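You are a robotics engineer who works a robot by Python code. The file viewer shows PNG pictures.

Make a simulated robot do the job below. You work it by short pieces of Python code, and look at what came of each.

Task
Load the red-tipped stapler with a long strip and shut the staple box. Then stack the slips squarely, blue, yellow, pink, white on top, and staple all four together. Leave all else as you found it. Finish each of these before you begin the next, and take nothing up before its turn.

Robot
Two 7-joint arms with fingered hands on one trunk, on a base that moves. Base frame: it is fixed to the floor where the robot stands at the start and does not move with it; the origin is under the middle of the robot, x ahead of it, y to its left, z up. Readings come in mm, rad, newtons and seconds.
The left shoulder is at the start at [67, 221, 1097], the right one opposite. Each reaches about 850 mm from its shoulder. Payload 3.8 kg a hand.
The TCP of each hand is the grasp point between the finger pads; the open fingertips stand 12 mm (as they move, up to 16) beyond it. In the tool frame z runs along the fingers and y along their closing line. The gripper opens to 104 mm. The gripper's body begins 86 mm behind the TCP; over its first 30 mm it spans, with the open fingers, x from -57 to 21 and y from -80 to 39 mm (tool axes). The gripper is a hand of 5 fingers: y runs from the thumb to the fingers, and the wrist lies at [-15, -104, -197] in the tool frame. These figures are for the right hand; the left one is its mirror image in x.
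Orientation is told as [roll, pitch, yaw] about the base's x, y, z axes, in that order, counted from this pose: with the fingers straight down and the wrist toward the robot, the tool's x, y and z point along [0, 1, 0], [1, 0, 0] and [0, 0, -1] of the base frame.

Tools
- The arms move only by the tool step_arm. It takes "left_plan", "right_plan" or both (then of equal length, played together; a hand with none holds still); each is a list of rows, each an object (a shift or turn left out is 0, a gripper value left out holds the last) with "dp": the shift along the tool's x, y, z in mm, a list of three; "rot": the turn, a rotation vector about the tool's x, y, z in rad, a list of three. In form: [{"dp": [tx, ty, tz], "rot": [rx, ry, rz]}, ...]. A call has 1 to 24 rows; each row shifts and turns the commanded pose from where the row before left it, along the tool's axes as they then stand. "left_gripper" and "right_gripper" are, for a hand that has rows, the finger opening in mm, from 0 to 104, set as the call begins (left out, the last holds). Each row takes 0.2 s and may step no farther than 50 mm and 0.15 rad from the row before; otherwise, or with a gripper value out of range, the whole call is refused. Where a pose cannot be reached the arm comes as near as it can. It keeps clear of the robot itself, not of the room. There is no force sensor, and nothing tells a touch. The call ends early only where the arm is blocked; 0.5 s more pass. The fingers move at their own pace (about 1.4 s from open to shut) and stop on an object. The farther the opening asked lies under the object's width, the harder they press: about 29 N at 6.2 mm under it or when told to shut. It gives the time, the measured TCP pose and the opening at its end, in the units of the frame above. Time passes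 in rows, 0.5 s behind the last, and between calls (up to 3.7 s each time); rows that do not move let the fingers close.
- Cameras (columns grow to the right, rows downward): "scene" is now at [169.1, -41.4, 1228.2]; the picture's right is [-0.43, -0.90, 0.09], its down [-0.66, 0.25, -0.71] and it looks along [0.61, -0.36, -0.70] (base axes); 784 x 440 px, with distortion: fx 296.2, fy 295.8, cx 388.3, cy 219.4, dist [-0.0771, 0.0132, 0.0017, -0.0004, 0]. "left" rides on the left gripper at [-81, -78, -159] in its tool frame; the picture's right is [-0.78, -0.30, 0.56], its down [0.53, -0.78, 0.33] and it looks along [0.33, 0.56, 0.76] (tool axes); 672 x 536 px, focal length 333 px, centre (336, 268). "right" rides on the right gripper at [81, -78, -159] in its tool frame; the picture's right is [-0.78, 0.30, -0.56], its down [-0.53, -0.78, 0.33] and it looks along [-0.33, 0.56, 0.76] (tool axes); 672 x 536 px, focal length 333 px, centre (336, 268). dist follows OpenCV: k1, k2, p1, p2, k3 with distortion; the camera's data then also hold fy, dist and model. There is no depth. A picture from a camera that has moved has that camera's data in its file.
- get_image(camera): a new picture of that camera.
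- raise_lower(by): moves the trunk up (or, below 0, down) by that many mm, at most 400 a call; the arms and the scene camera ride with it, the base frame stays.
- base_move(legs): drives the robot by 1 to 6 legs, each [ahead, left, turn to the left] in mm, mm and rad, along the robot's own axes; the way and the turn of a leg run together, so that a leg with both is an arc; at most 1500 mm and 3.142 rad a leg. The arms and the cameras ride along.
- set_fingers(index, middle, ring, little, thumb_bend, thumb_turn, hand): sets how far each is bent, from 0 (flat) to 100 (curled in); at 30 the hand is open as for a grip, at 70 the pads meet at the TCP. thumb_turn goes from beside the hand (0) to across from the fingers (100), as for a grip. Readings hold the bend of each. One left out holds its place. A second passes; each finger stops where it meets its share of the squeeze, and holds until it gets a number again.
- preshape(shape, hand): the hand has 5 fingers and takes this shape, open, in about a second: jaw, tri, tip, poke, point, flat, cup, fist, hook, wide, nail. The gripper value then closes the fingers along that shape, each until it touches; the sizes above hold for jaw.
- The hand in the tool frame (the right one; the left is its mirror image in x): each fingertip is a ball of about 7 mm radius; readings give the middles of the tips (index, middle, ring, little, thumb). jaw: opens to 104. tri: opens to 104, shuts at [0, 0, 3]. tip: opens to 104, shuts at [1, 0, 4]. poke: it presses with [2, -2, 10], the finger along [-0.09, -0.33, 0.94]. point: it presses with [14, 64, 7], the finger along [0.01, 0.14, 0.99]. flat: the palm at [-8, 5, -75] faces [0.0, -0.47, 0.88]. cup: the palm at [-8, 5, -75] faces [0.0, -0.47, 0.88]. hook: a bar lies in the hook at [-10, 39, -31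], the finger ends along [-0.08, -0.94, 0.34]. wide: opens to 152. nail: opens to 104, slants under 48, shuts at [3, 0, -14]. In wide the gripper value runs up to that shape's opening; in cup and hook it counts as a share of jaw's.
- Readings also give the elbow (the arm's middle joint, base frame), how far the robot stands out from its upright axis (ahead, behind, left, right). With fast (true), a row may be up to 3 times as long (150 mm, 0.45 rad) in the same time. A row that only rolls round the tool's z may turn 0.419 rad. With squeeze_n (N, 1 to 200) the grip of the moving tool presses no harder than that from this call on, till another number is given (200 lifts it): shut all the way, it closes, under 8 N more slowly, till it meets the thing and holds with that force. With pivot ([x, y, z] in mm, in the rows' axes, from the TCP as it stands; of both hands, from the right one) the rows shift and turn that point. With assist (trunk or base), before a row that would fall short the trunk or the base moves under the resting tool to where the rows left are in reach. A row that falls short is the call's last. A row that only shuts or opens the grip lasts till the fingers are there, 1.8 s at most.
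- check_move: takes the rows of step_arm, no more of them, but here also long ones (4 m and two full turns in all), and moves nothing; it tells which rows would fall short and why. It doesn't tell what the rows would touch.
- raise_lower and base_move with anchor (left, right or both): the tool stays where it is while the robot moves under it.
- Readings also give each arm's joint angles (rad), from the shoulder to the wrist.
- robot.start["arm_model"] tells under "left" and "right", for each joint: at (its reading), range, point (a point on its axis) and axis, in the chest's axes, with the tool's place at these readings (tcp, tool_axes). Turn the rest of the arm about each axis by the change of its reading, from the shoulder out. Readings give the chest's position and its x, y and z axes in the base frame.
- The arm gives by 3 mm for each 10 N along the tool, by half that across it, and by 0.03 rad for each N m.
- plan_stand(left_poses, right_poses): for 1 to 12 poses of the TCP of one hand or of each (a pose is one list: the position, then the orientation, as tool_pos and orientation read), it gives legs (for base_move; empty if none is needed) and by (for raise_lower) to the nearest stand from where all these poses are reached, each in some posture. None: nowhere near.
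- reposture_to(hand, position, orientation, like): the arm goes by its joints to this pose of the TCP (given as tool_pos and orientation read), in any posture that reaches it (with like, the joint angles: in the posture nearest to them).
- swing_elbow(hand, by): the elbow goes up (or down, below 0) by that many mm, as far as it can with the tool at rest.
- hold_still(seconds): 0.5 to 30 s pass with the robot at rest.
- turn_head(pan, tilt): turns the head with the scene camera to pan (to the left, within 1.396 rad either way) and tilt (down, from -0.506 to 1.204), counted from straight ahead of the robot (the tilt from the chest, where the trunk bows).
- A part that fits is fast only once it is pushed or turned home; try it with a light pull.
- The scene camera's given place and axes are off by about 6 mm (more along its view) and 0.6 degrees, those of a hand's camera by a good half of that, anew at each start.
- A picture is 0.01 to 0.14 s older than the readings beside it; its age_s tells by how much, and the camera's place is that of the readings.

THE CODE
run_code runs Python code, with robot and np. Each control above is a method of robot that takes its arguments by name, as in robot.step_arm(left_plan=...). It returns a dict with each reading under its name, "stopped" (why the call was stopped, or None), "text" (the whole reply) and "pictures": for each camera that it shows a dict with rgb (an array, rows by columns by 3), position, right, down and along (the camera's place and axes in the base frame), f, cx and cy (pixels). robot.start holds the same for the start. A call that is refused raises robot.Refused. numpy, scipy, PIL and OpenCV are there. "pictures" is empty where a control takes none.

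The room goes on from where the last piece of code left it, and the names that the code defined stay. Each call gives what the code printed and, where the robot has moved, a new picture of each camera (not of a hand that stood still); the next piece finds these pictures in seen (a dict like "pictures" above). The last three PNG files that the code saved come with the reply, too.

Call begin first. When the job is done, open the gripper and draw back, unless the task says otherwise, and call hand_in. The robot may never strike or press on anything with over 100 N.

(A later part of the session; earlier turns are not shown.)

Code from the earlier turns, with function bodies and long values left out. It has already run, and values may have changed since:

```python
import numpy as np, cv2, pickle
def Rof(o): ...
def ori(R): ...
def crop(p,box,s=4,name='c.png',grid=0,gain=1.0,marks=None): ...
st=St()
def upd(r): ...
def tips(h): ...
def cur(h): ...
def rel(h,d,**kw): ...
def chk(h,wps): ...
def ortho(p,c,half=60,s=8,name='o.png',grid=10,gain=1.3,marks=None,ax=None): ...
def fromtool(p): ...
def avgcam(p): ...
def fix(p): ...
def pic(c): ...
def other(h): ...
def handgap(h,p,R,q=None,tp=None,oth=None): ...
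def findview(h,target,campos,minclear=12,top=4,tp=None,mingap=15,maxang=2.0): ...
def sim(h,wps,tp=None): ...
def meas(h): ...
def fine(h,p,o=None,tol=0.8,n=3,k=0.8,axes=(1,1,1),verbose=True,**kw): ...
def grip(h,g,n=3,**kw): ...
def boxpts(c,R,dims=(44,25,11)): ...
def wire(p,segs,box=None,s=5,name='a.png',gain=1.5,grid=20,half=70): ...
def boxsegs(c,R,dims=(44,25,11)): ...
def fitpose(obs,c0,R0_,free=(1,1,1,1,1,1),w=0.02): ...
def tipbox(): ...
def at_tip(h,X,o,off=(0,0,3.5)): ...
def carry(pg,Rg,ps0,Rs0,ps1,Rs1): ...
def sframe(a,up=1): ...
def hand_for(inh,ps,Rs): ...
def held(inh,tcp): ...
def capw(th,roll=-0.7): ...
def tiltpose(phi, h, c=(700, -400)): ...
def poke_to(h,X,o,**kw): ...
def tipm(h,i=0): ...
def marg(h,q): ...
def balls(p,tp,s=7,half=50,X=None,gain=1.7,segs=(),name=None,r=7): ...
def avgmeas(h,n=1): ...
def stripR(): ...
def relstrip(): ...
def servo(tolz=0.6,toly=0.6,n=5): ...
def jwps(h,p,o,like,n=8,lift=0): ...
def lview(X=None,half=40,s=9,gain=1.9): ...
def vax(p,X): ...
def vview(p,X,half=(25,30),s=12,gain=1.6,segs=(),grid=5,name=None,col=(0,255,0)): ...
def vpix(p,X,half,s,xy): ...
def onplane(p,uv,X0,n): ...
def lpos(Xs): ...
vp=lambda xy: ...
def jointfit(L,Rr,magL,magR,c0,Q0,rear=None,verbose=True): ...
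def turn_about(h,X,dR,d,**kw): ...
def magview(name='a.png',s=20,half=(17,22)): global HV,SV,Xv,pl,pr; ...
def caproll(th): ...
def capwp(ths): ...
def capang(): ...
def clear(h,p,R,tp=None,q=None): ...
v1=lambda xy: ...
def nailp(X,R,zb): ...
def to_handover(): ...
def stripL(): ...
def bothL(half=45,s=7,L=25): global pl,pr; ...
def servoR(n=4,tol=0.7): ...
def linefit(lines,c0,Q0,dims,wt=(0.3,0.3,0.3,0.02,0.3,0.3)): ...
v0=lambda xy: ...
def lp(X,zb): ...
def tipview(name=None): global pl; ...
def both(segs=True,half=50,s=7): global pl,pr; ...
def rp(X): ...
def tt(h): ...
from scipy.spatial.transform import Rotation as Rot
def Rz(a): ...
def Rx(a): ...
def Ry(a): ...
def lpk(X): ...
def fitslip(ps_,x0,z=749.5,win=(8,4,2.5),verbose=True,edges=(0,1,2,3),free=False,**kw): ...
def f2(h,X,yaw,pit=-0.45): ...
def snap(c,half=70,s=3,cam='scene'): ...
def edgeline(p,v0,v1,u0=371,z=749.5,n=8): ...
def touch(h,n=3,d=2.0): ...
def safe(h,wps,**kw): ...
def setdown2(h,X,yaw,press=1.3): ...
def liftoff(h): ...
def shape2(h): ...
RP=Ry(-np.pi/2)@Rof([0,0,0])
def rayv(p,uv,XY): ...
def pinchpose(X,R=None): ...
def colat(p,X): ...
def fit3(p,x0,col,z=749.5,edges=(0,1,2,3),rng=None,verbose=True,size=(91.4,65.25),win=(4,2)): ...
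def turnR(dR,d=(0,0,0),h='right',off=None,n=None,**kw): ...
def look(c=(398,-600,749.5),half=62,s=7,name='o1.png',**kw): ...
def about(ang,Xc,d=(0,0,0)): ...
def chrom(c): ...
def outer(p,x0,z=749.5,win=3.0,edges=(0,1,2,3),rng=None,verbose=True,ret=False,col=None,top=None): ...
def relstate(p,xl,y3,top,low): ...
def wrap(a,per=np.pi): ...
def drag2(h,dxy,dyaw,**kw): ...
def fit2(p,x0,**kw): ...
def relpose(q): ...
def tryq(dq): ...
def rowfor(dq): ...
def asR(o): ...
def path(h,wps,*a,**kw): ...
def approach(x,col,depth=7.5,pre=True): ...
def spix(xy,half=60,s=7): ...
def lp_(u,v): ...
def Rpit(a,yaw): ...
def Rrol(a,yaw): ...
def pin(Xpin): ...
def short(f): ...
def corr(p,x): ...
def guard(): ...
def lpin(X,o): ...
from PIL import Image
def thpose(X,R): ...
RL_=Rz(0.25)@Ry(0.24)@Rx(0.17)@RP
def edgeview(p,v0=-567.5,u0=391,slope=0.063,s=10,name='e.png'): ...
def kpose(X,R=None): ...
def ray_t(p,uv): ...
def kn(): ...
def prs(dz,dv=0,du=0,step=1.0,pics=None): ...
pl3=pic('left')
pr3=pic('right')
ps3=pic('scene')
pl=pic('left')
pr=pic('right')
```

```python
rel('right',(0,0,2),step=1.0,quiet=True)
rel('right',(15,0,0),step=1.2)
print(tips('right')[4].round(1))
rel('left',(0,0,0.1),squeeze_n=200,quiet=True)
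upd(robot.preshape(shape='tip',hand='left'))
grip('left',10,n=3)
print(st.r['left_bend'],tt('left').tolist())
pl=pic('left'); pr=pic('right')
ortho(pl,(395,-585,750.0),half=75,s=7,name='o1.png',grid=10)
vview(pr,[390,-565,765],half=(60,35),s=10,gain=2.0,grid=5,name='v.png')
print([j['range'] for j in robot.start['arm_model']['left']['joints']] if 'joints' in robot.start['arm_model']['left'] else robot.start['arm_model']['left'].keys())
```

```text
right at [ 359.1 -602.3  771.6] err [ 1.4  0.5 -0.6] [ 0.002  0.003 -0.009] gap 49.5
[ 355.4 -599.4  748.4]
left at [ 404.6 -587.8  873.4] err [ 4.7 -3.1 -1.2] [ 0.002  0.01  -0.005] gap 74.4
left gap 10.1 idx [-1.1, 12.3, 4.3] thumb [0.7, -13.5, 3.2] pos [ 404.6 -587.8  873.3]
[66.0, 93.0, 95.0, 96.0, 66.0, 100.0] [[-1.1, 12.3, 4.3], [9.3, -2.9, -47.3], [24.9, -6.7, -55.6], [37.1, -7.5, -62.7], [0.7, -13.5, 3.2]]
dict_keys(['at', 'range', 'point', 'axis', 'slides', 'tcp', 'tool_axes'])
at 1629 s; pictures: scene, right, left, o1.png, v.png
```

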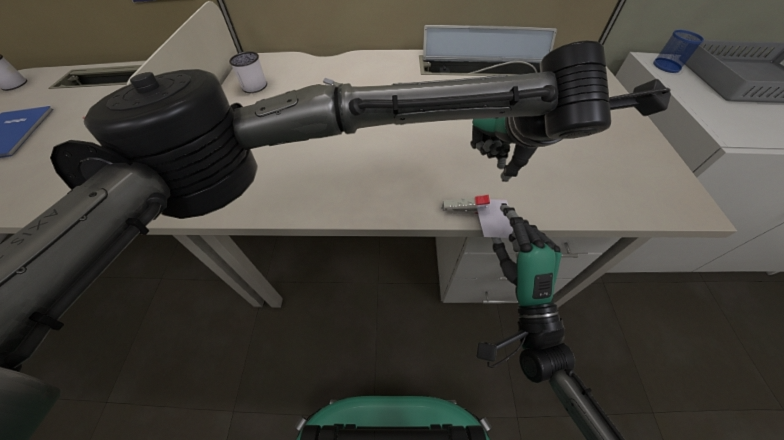

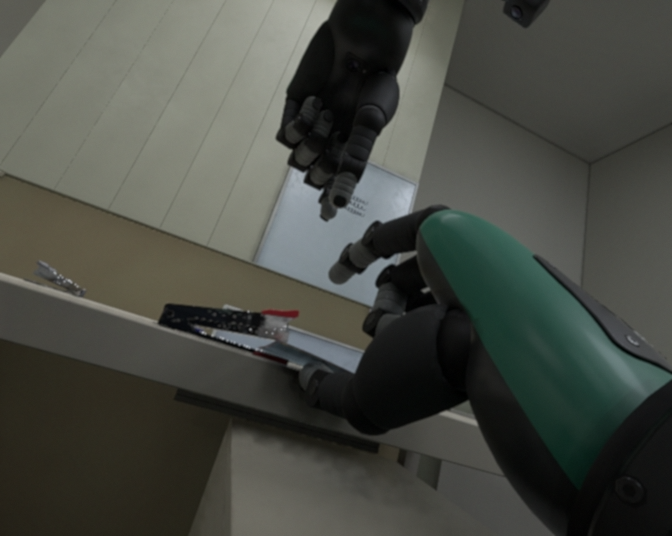

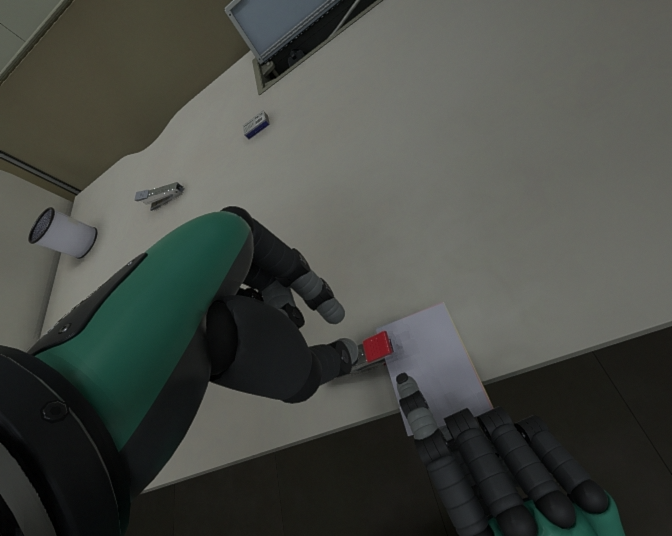

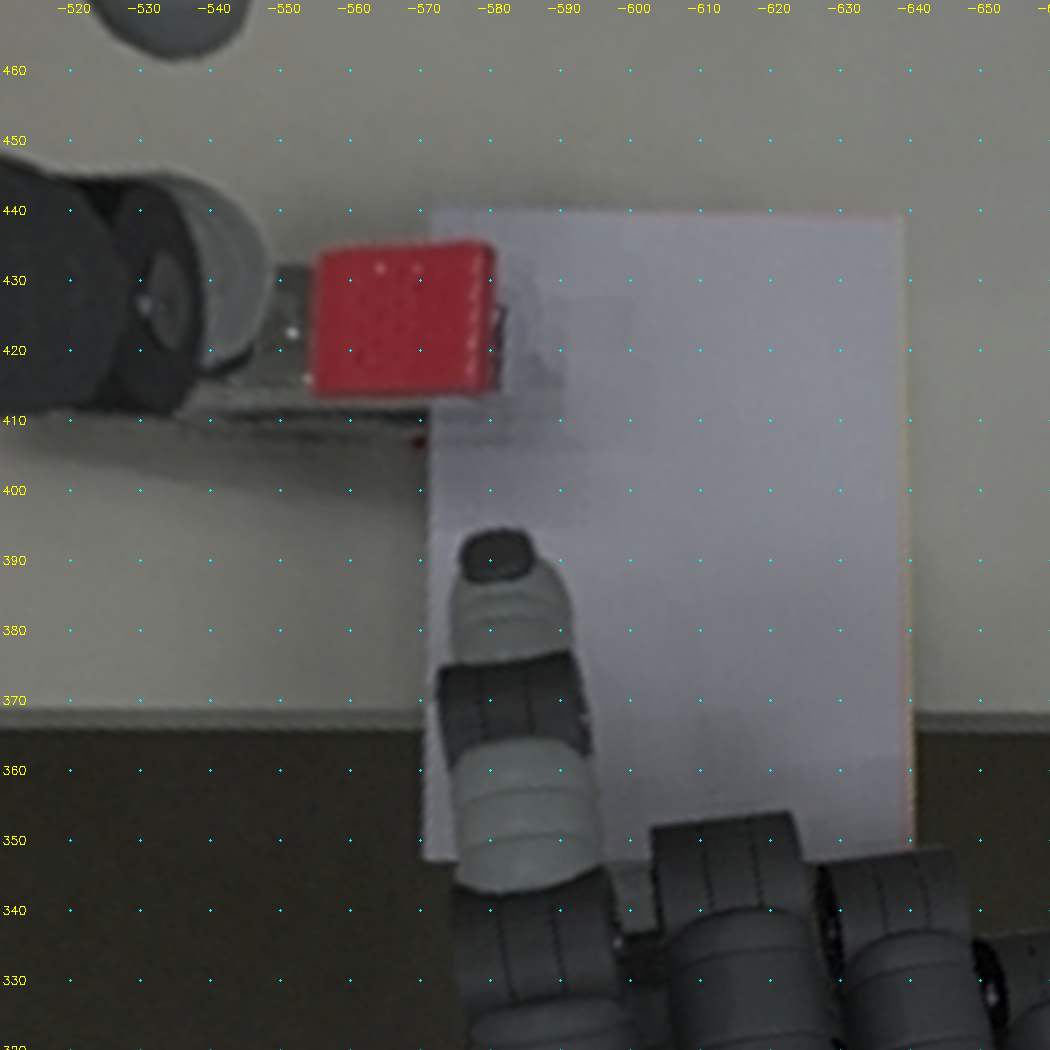

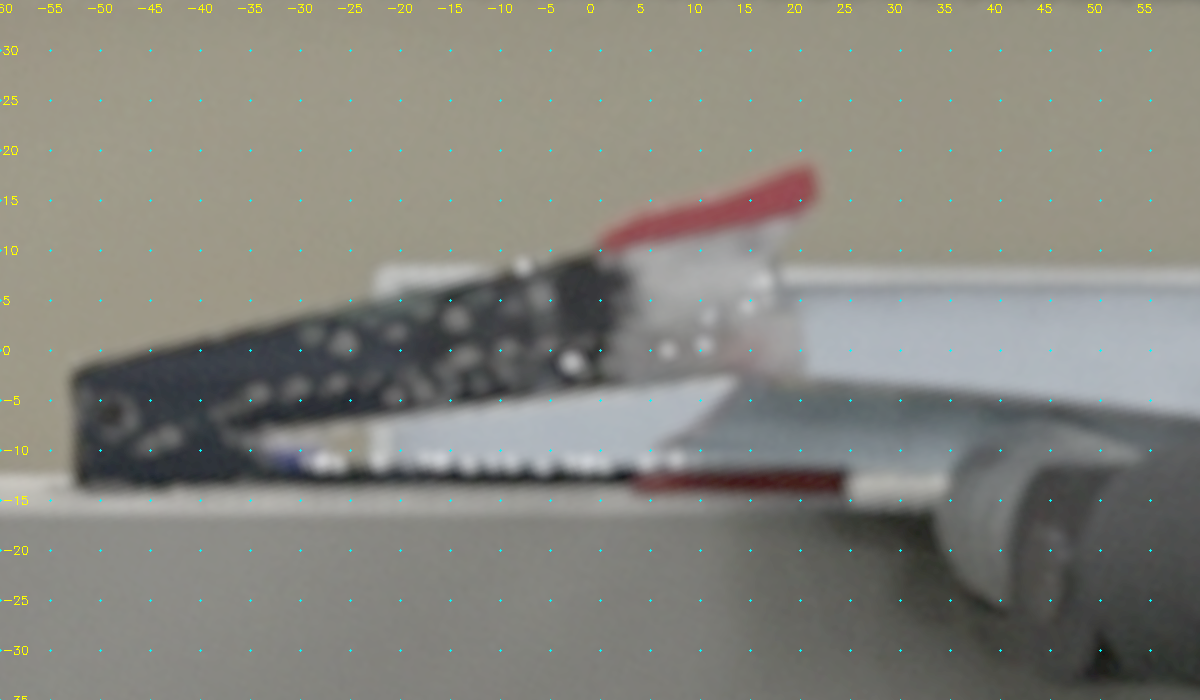

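```python
rel('right',(-1,0,-8),step=0.8,quiet=True)
rel('right',(-1,0,-6),step=1.5,quiet=True)
upd(robot.set_fingers(index=56,hand='right'))
RL2=Rz(0.25)@Ry(0.33)@Rx(0.17)@RP
path('right',[thpose([349,-608,733],RL_),thpose([347,-618,734],RL2)],step=5)
print(tips('right').round(1))
pl=pic('left')
ortho(pl,(416,-572,781.5),half=30,s=12,name='a.png',grid=5)
print(robot.start['arm_model']['left']['range'])
oV=[-0.2,0,0.0]; RV=Rof(oV)
MID=(tt('left')[0]+tt('left')[4])/2; print(MID)
def vpose(X,R=None):
    R=RV if R is None else R
    return (np.array(X,float)-R@MID, ori(R))
w=[vpose([416,-576,830]),vpose([416,-576,800]),vpose([416,-578,755])]
print(chk('left',w)[:60]); print(sim('left',w[:2]+[vpose([416,-578,772])]))
```

```text
right at [ 355.7 -620.4  757.7] err [ 3.1 -0.1  0.8] [ 0.002 -0.002 -0.007] gap 33.8
[[ 366.9 -615.9  780.7]
 [ 312.5 -639.1  768.8]
 [ 306.3 -657.2  764.6]
 [ 302.8 -668.2  763.3]
 [ 350.2 -618.   734.8]]
[[-1.15192, 2.96706], [-0.40143, 2.56563], [-2.56563, 2.56563], [0.03491, 2.51327], [-2.86234, 2.86234], [-2.00713, 2.00713], [-3.00197, 3.00197]]
[-0.2  -0.6   3.75]
every row is in reach
left fingertips at the last pose, as n
(0.0, 11.6, 35.7, array([ 1.47,  0.06, -1.62,  1.5 ,  0.62, -1.27,  1.65]))
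at 1635 s; pictures: scene, right, a.png
```

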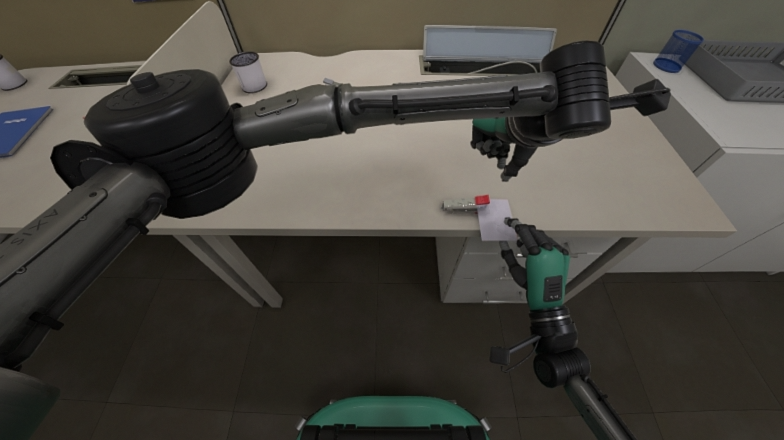

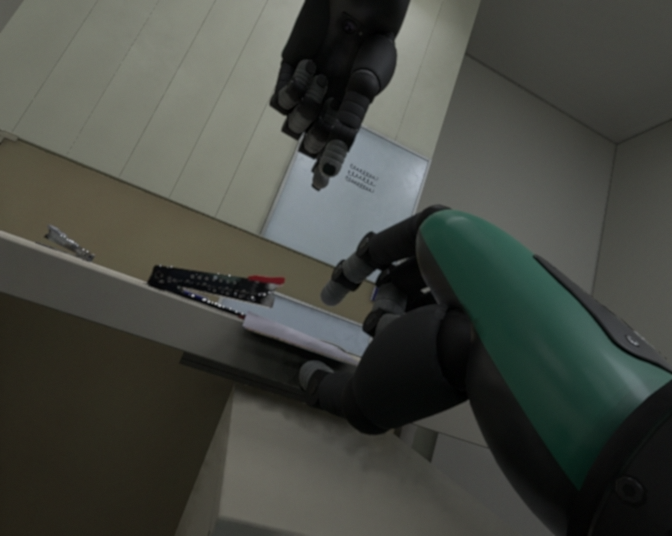

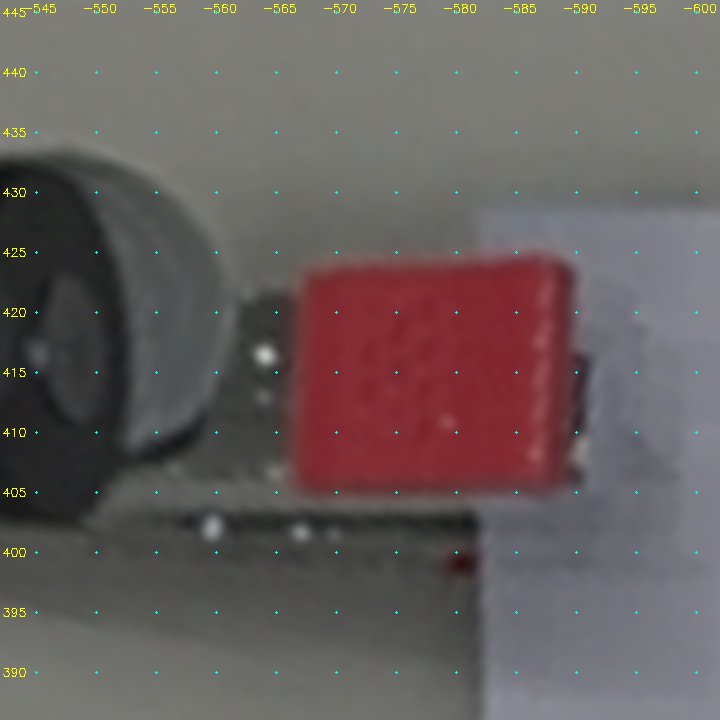

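```python
oV=[-0.2,0,-0.02]; RV=Rof(oV)
path('left',[vpose([414.5,-578,830]),vpose([414.5,-578,800])],step=10)
p,o=vpose([414.5,-578,795]); fine('left',p,o,tol=0.5,n=4)
print(tips('left')[[0,4]].round(1))
pl=pic('left'); pr=pic('right')
tp=tips('left')
ortho(pl,(415,-578,781.5),half=30,s=14,name='a.png',grid=5)
ortho(pl,(415,-578,float(tp[[0,4],2].mean())),half=30,s=14,name='b.png',grid=5)
im=np.hstack([np.array(Image.open('a.png')),np.array(Image.open('b.png'))]); Image.fromarray(im).resize((1400,700)).save('ab.png')
vview(pr,[414,-560,775],half=(60,32),s=10,gain=2.0,grid=5,name='v.png')
```

```text
left at [ 417.7 -581.1  802.5] err [ 2.6 -4.  -1.1] [ 0.003  0.011 -0.003] gap 10.1
left at [ 420.3 -581.3  798.5] err [ 5.2 -4.2 -0.1] [ 0.005  0.009 -0.003] gap 10.1
left at [ 414.8 -579.   799. ] err [ 3.2 -4.9  0.1] [ 0.003  0.009 -0.003] gap 10.1
left at [ 413.6 -577.4  798.6] err [ 1.9 -4.1 -0.6] [ 0.003  0.009 -0.003] gap 10.1
left at [ 415.8 -576.4  799.8] err [ 3.2 -3.6  0.8] [ 0.003  0.009 -0.003] gap 10.1
left at [ 416.  -576.3  799.7] err [ 3.2 -3.2  1.2] [ 0.003  0.009 -0.003] gap 10.1
left fine [ 415.1 -576.6  799.1] err [0.  0.5 0.5] [ 0.004  0.01  -0.003] it 4 cmd [ 412.7 -573.1  798.5]
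[[ 428.2 -578.5  795.6]
 [ 402.4 -575.9  796.5]]
at 1640 s; pictures: scene, left, b.png, ab.png, v.png
```

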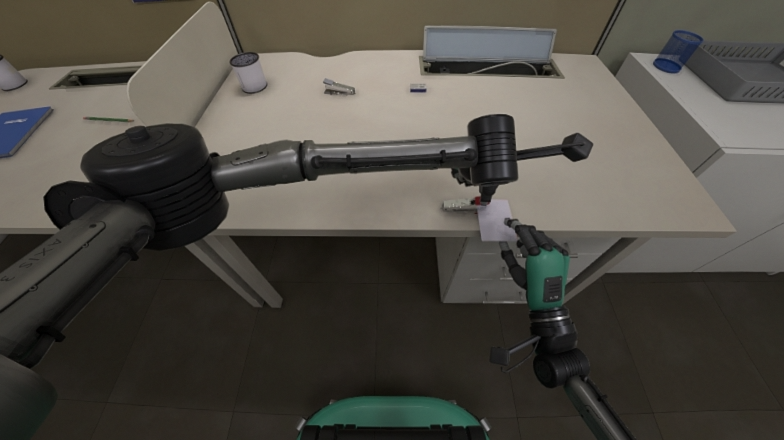

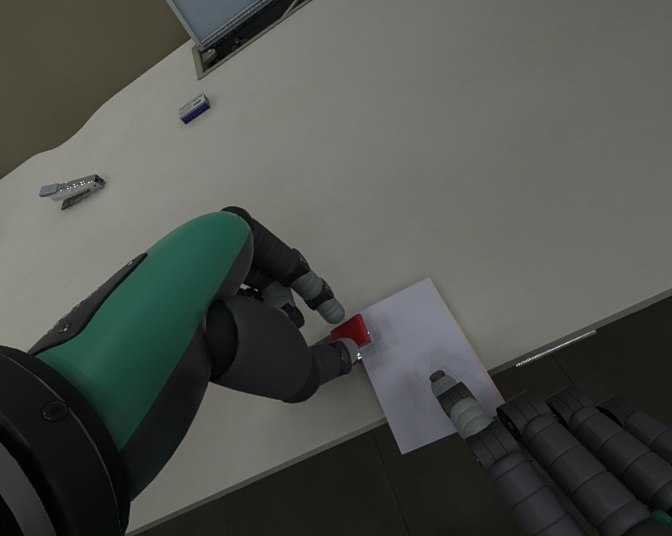

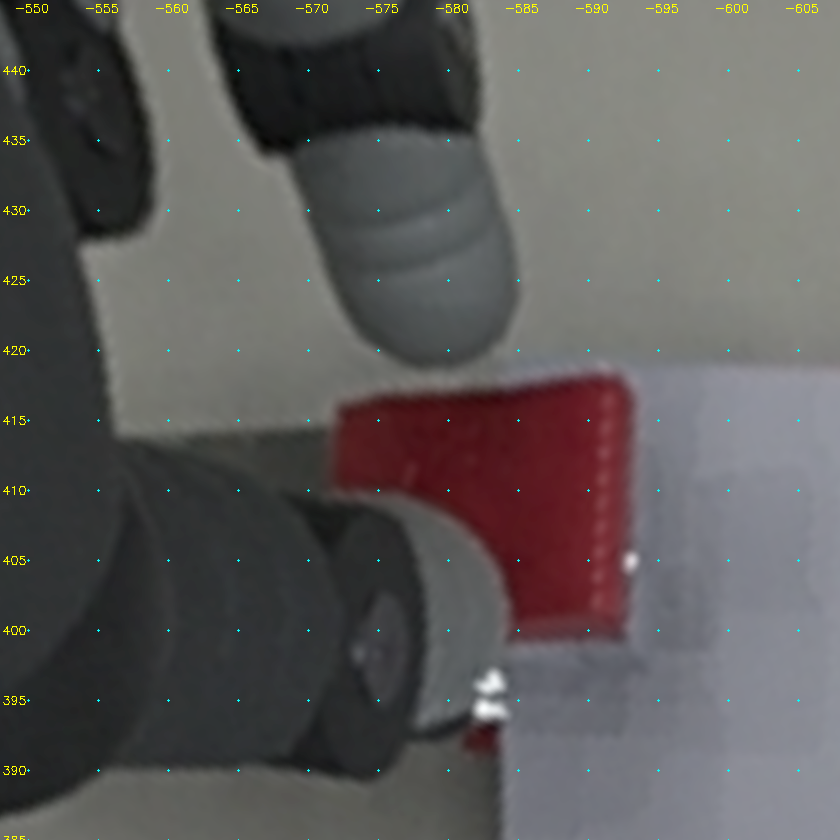

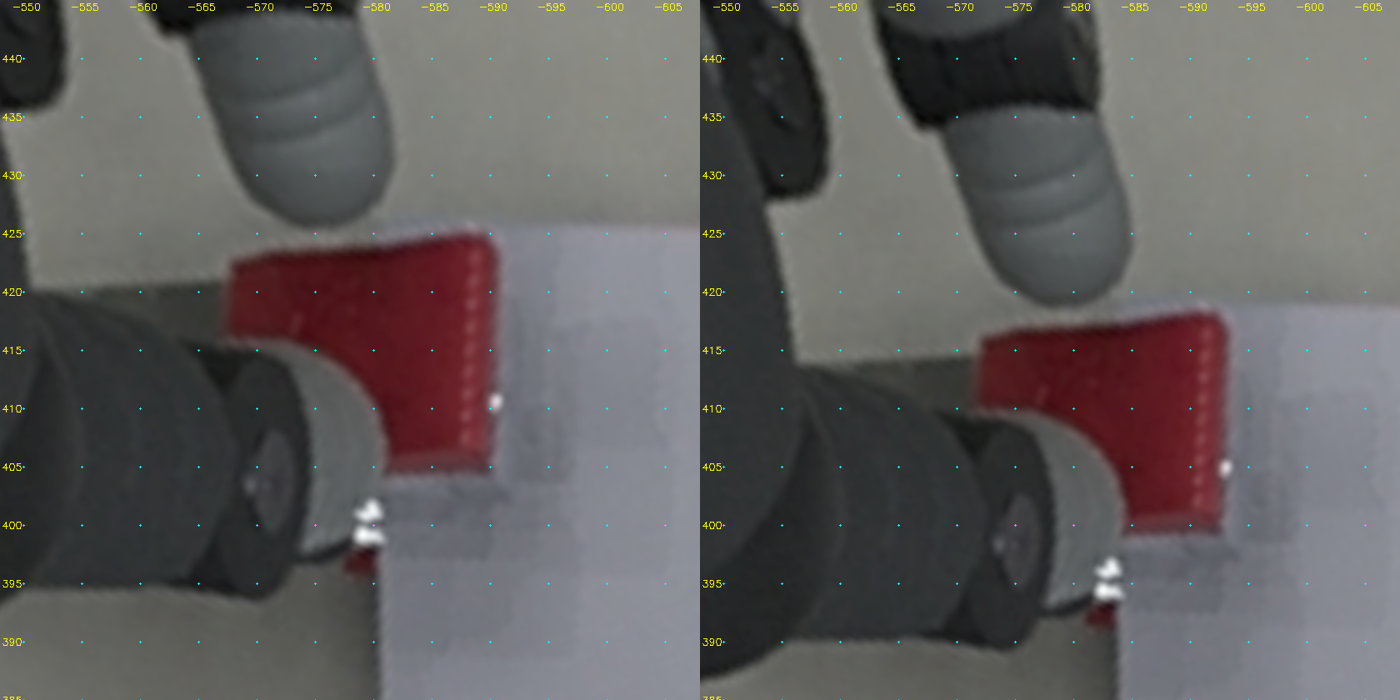

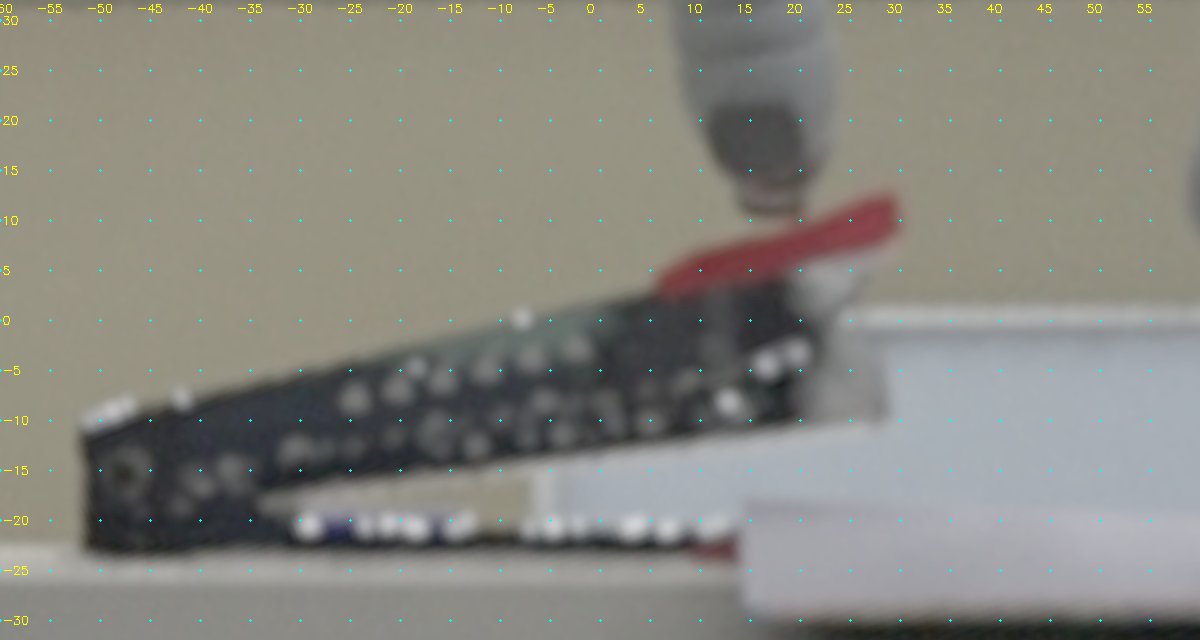

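```python
P0,_=meas('left'); e0=P0-cur('left')[0]
def prs2(dz,dv=0,du=0,step=1.0,V=None,W=None):
    rel('left',(du,dv,dz),step=step,quiet=True)
    P_,R_=meas('left'); d=(P_-cur('left')[0])-e0
    rv=Rot.from_matrix(R_@cur('left')[1].T).as_rotvec()
    t_=tt('left')
    print('cmdz %.1f tcp'%cur('left')[0][2],P_.round(1),'give',d.round(1),'~%.0f N'%(d[2]/0.3),'rot',rv.round(3),'idx',t_[0].tolist(),'th',t_[4].tolist(),st.r['stopped'])
    if V is not None:
        vview(pic('right'),[414,-560,768],half=(55,20),s=8,gain=2.0,grid=5,name='t.png'); V.append(np.array(Image.open('t.png')))
    if W is not None:
        ortho(pic('left'),(405,-595,755.0),half=55,s=4,name='t.png',grid=10); W.append(np.array(Image.open('t.png')))
    return d
def sv(V,W):
    Image.fromarray(np.vstack(V)).save('v.png'); Image.fromarray(np.hstack(W[-3:])).save('w.png')
V=[];W=[]
prs2(-7,step=1.5,V=V,W=W)
prs2(-3,dv=-0.5,V=V,W=W)
prs2(-3,dv=-0.6,V=V,W=W)
sv(V,W)
```

```text
left at [ 415.5 -576.9  791. ] err [ 2.7 -3.8 -0.5] [ 0.003  0.009 -0.003] gap 10.1
cmdz 791.5 tcp [ 415.5 -576.8  791.1] give [ 0.3 -0.2 -1. ] ~-3 N rot [ 0.004  0.01  -0.002] idx [-1.1, 12.3, 4.3] th [0.7, -13.5, 3.2] None
left at [ 415.9 -577.   788.8] err [ 3.1 -3.4  0.3] [ 0.003  0.009 -0.003] gap 8.0
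cmdz 788.5 tcp [ 416.2 -576.7  788.4] give [ 1.   0.4 -0.7] ~-2 N rot [ 0.004  0.01  -0.003] idx [-0.7, 8.1, 2.7] th [-0.9, -8.9, 2.0] None
left at [ 416.6 -579.6  786.1] err [ 3.8 -5.4  0.6] [ 0.003  0.011 -0.003] gap 10.2
cmdz 785.5 tcp [ 415.8 -578.4  785.9] give [ 0.6 -0.7 -0.2] ~-1 N rot [ 0.004  0.012 -0.002] idx [-1.2, 11.0, 2.8] th [-0.4, -10.4, 2.1] None
at 1643 s; pictures: scene, left, t.png, v.png, w.png
```

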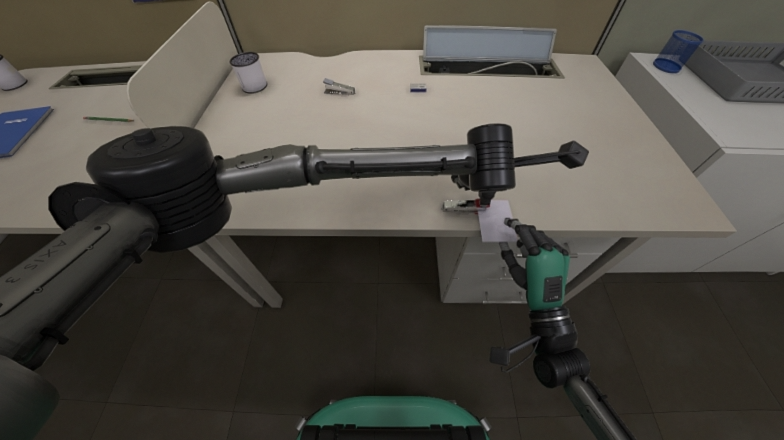

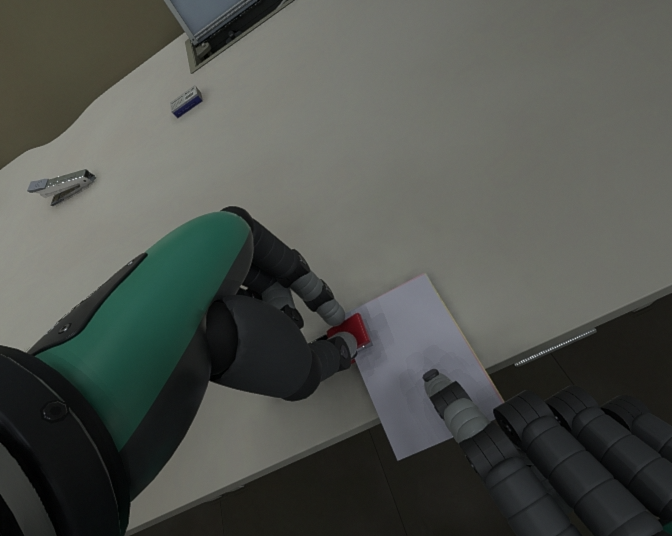

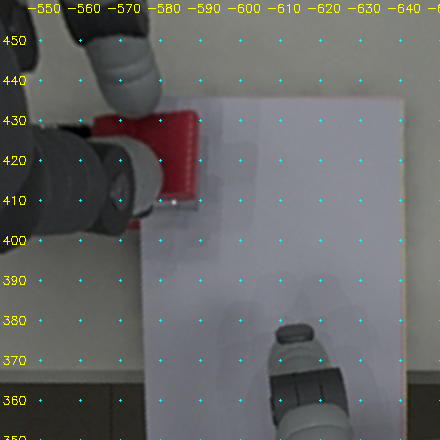

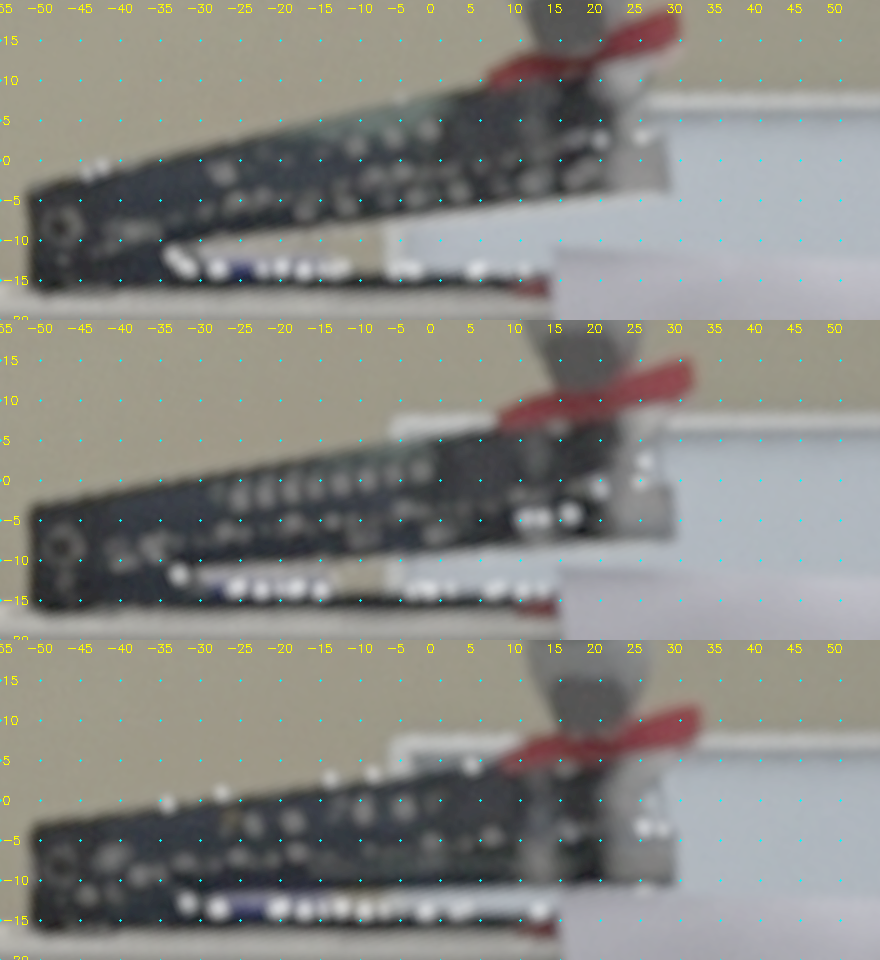

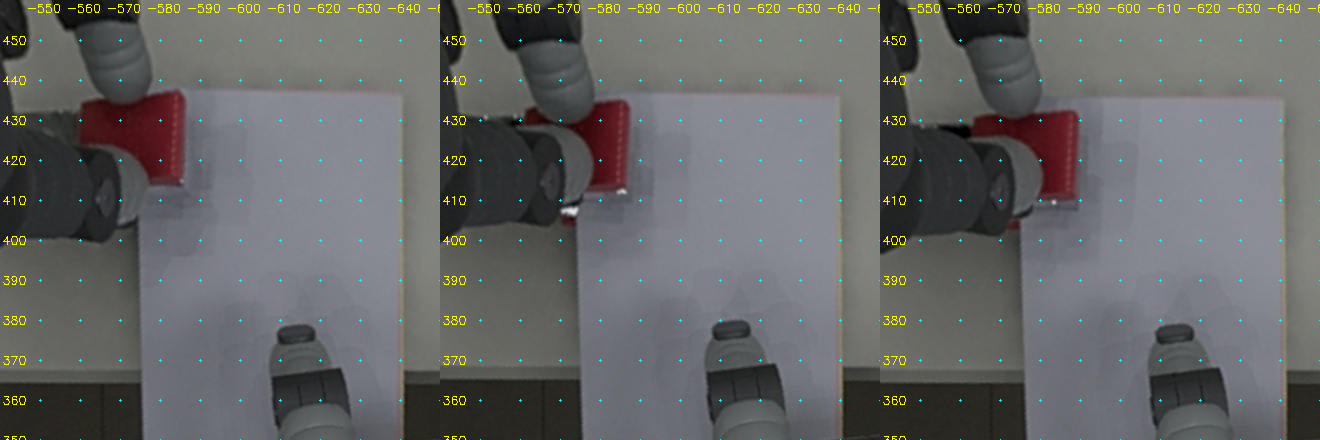

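```python
V=[];W=[]
prs2(-3,dv=-0.3,V=V,W=W)
prs2(-3,dv=-0.2,V=V,W=W)
prs2(-3,dv=-0.2,V=V,W=W)
sv(V,W)
```

```text
left at [ 415.8 -577.9  784.3] err [ 3.1 -3.4  1.8] [ 0.003  0.009 -0.003] gap 10.3
cmdz 782.5 tcp [ 416.1 -578.6  784.4] give [ 1.  -0.6  1.3] ~4 N rot [ 0.003  0.01  -0.003] idx [-1.2, 11.0, 2.8] th [-0.4, -10.4, 2.1] None
left at [ 414.9 -578.6  782.2] err [ 2.1 -3.9  2.7] [-0.002  0.011 -0.005] gap 9.0
cmdz 779.5 tcp [ 415.2 -578.5  782. ] give [ 0.1 -0.3  1.9] ~6 N rot [-0.002  0.011 -0.006] idx [-1.0, 10.2, 4.3] th [-0.4, -10.4, 2.1] None
left at [ 415.4 -577.3  780.9] err [ 2.6 -2.4  4.4] [-0.001  0.006 -0.002] gap 9.0
cmdz 776.5 tcp [ 415.6 -577.4  781.5] give [0.4 1.  4.4] ~15 N rot [-0.002  0.007 -0.002] idx [-2.4, 7.8, 3.5] th [-0.4, -10.4, 2.1] None
at 1647 s; pictures: scene, left, t.png, v.png, w.png
```

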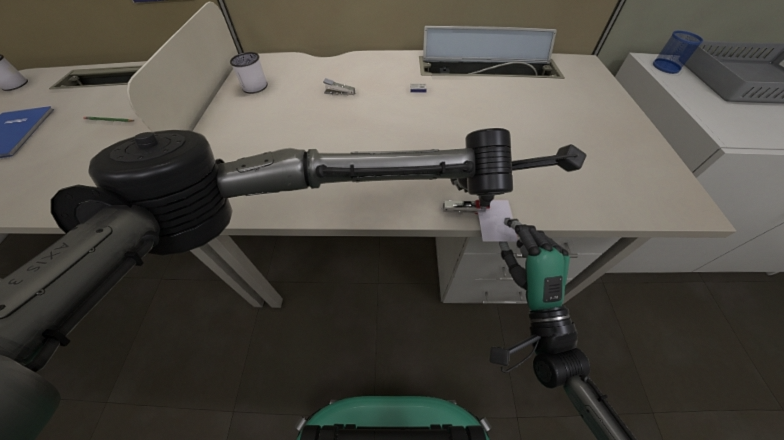

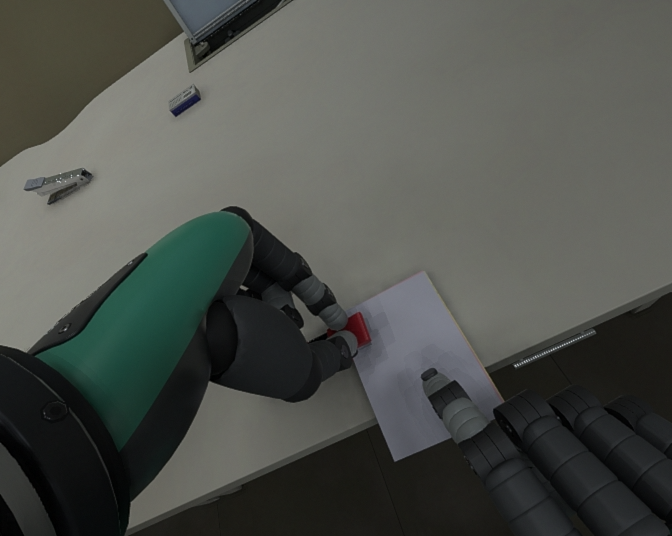

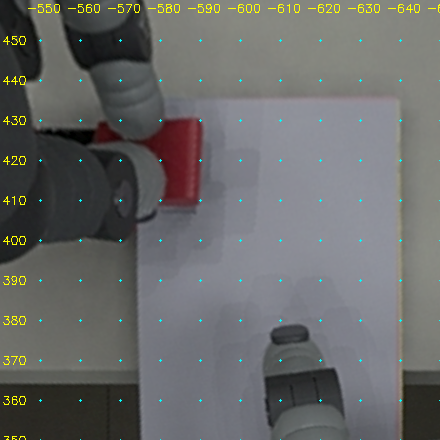

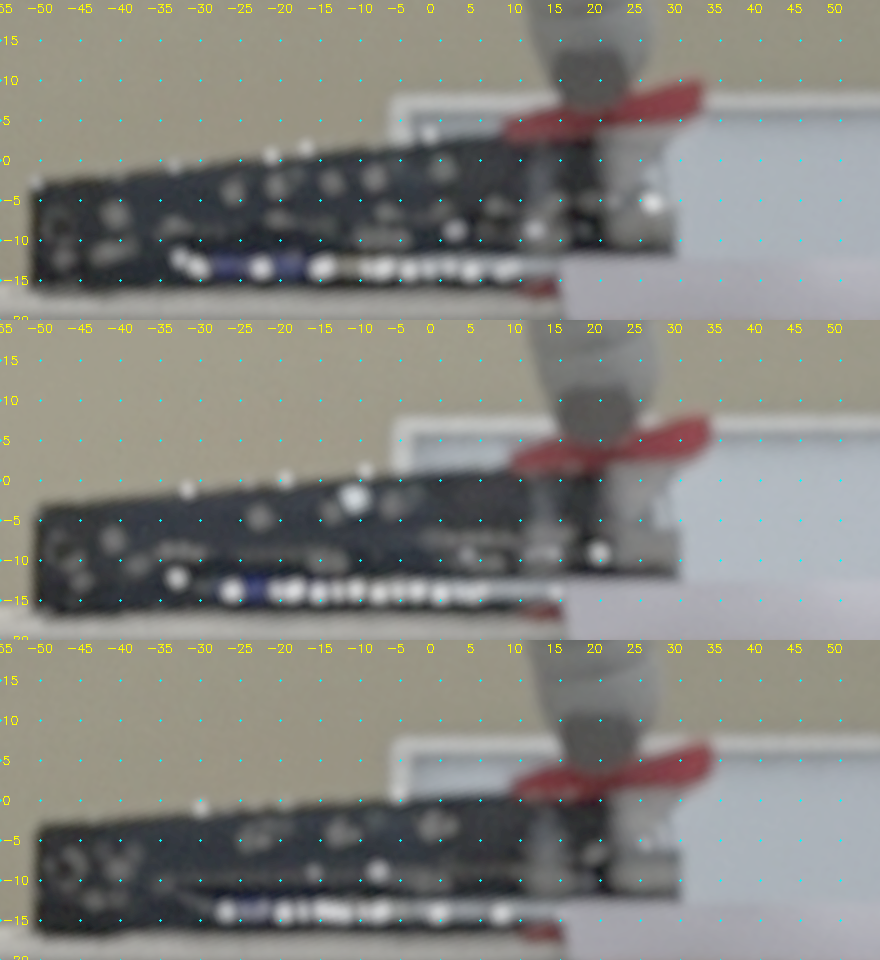

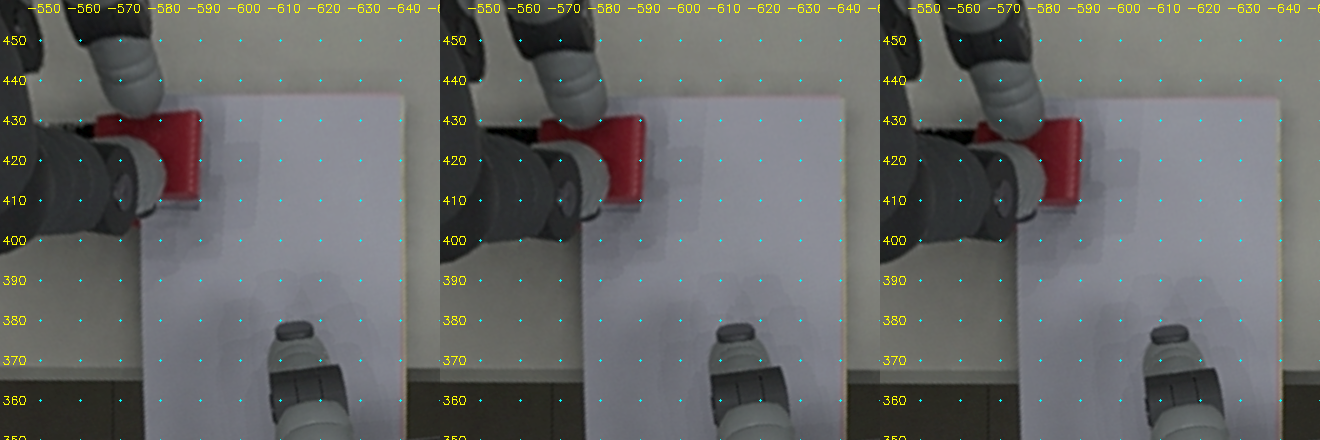

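```python
V=[];W=[]
for i in range(3):
    d=prs2(-3,dv=-0.2,V=V,W=W)
    if d[2]>15 or abs(tt('left')[0][1]+tt('left')[4][1])>12: break
sv(V,W)
```

```text
left at [ 415.2 -578.   782.1] err [ 2.4 -2.8  8.6] [-0.002  0.006 -0.005] gap 8.9
cmdz 773.5 tcp [ 415.4 -578.   782. ] give [0.3 0.6 7.9] ~26 N rot [-0.002  0.007 -0.004] idx [-0.8, 7.6, 2.3] th [-0.4, -10.4, 2.1] None
left at [ 414.6 -578.1  781.9] err [ 1.9 -2.8 11.4] [-0.004  0.006 -0.005] gap 6.8
cmdz 770.5 tcp [ 414.6 -578.5  781.8] give [-0.5  0.3 10.7] ~36 N rot [-0.004  0.006 -0.005] idx [-1.6, 7.6, 3.1] th [-0.3, -9.1, 2.1] None
left at [ 415.2 -579.1  781. ] err [ 2.5 -3.6 13.5] [-0.006  0.003 -0.003] gap 6.8
cmdz 767.5 tcp [ 415.4 -579.   781. ] give [ 0.2  0.  12.9] ~43 N rot [-0.006  0.004 -0.004] idx [-1.6, 7.6, 3.1] th [-0.3, -9.1, 2.1] None
at 1651 s; pictures: scene, t.png, v.png, w.png
```

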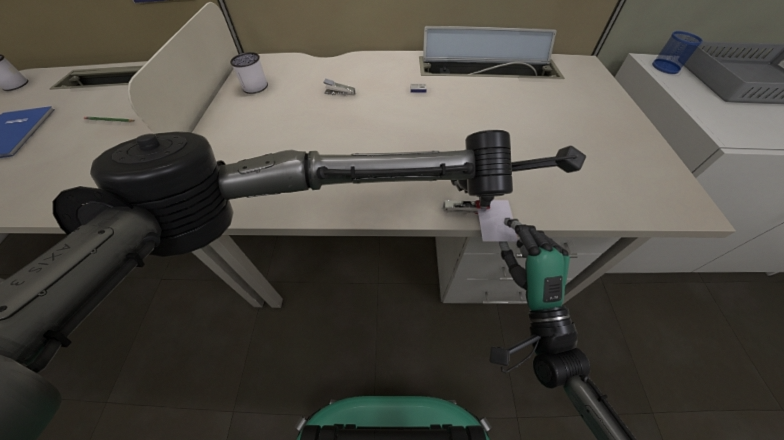

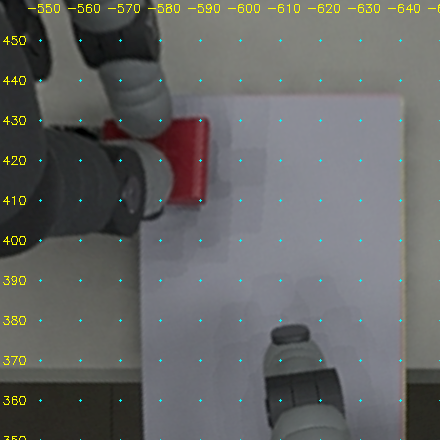

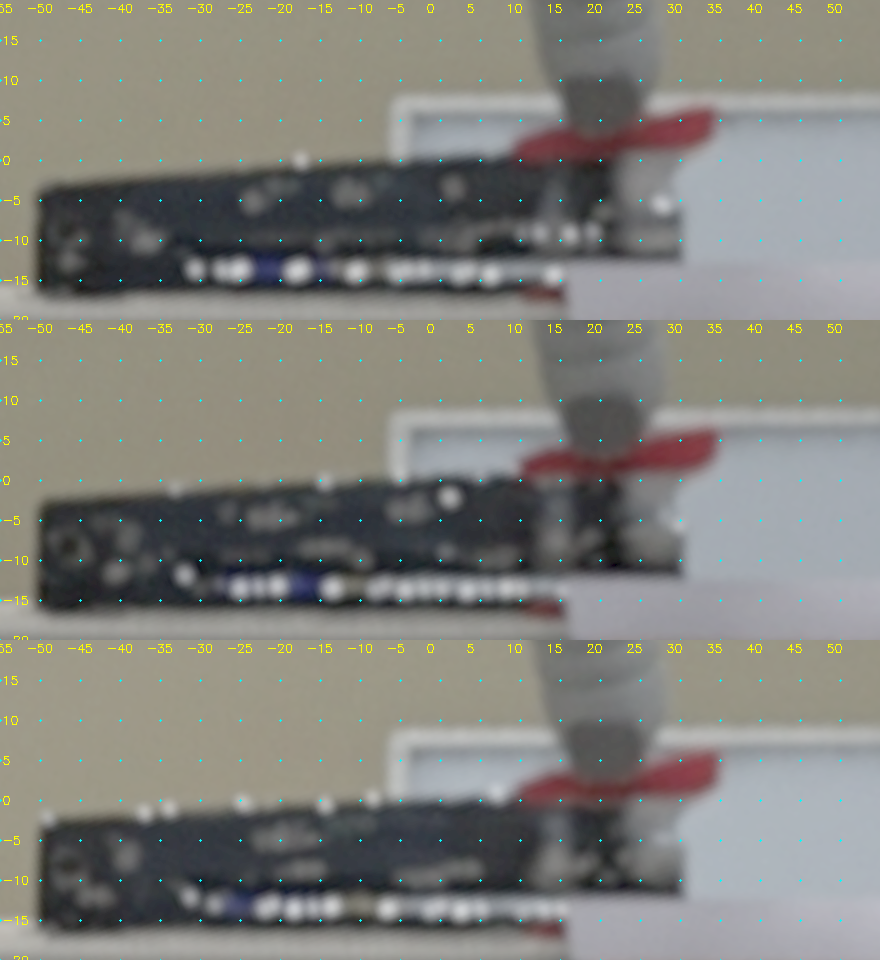

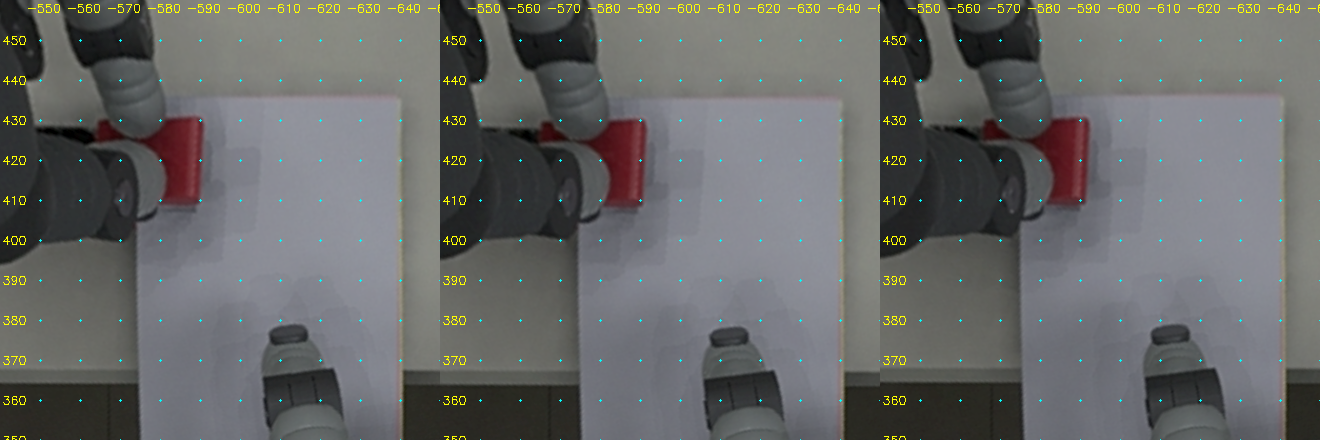

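```python
V=[];W=[]
for i in range(3):
    d=prs2(-2,dv=0,V=V,W=W)
    if d[2]>18.5 or abs(tt('left')[0][1]+tt('left')[4][1])>12: break
sv(V,W)
```

```text
left at [ 414.2 -578.6  780. ] err [ 1.5 -3.1 14.5] [-0.006  0.002 -0.003] gap 6.9
cmdz 765.5 tcp [ 414.5 -578.9  780. ] give [-0.7  0.1 13.9] ~46 N rot [-0.007  0.002 -0.004] idx [-1.6, 7.6, 3.1] th [-0.3, -9.1, 2.1] None
left at [ 414.3 -578.8  779.8] err [ 1.5 -3.3 16.3] [-0.008  0.002 -0.003] gap 6.9
cmdz 763.5 tcp [ 414.5 -579.1  779.8] give [-0.7 -0.1 15.7] ~52 N rot [-0.008  0.002 -0.004] idx [-1.6, 7.6, 3.1] th [-0.3, -9.1, 2.1] None
left at [ 414.8 -579.6  778.6] err [ 2.  -4.1 17.1] [-0.008  0.001 -0.006] gap 7.0
cmdz 761.5 tcp [ 415.  -579.6  779. ] give [-0.2 -0.6 16.9] ~56 N rot [-0.008  0.001 -0.006] idx [-1.6, 7.6, 3.1] th [-0.3, -9.1, 2.1] None
at 1652 s; pictures: scene, t.png, v.png, w.png
```

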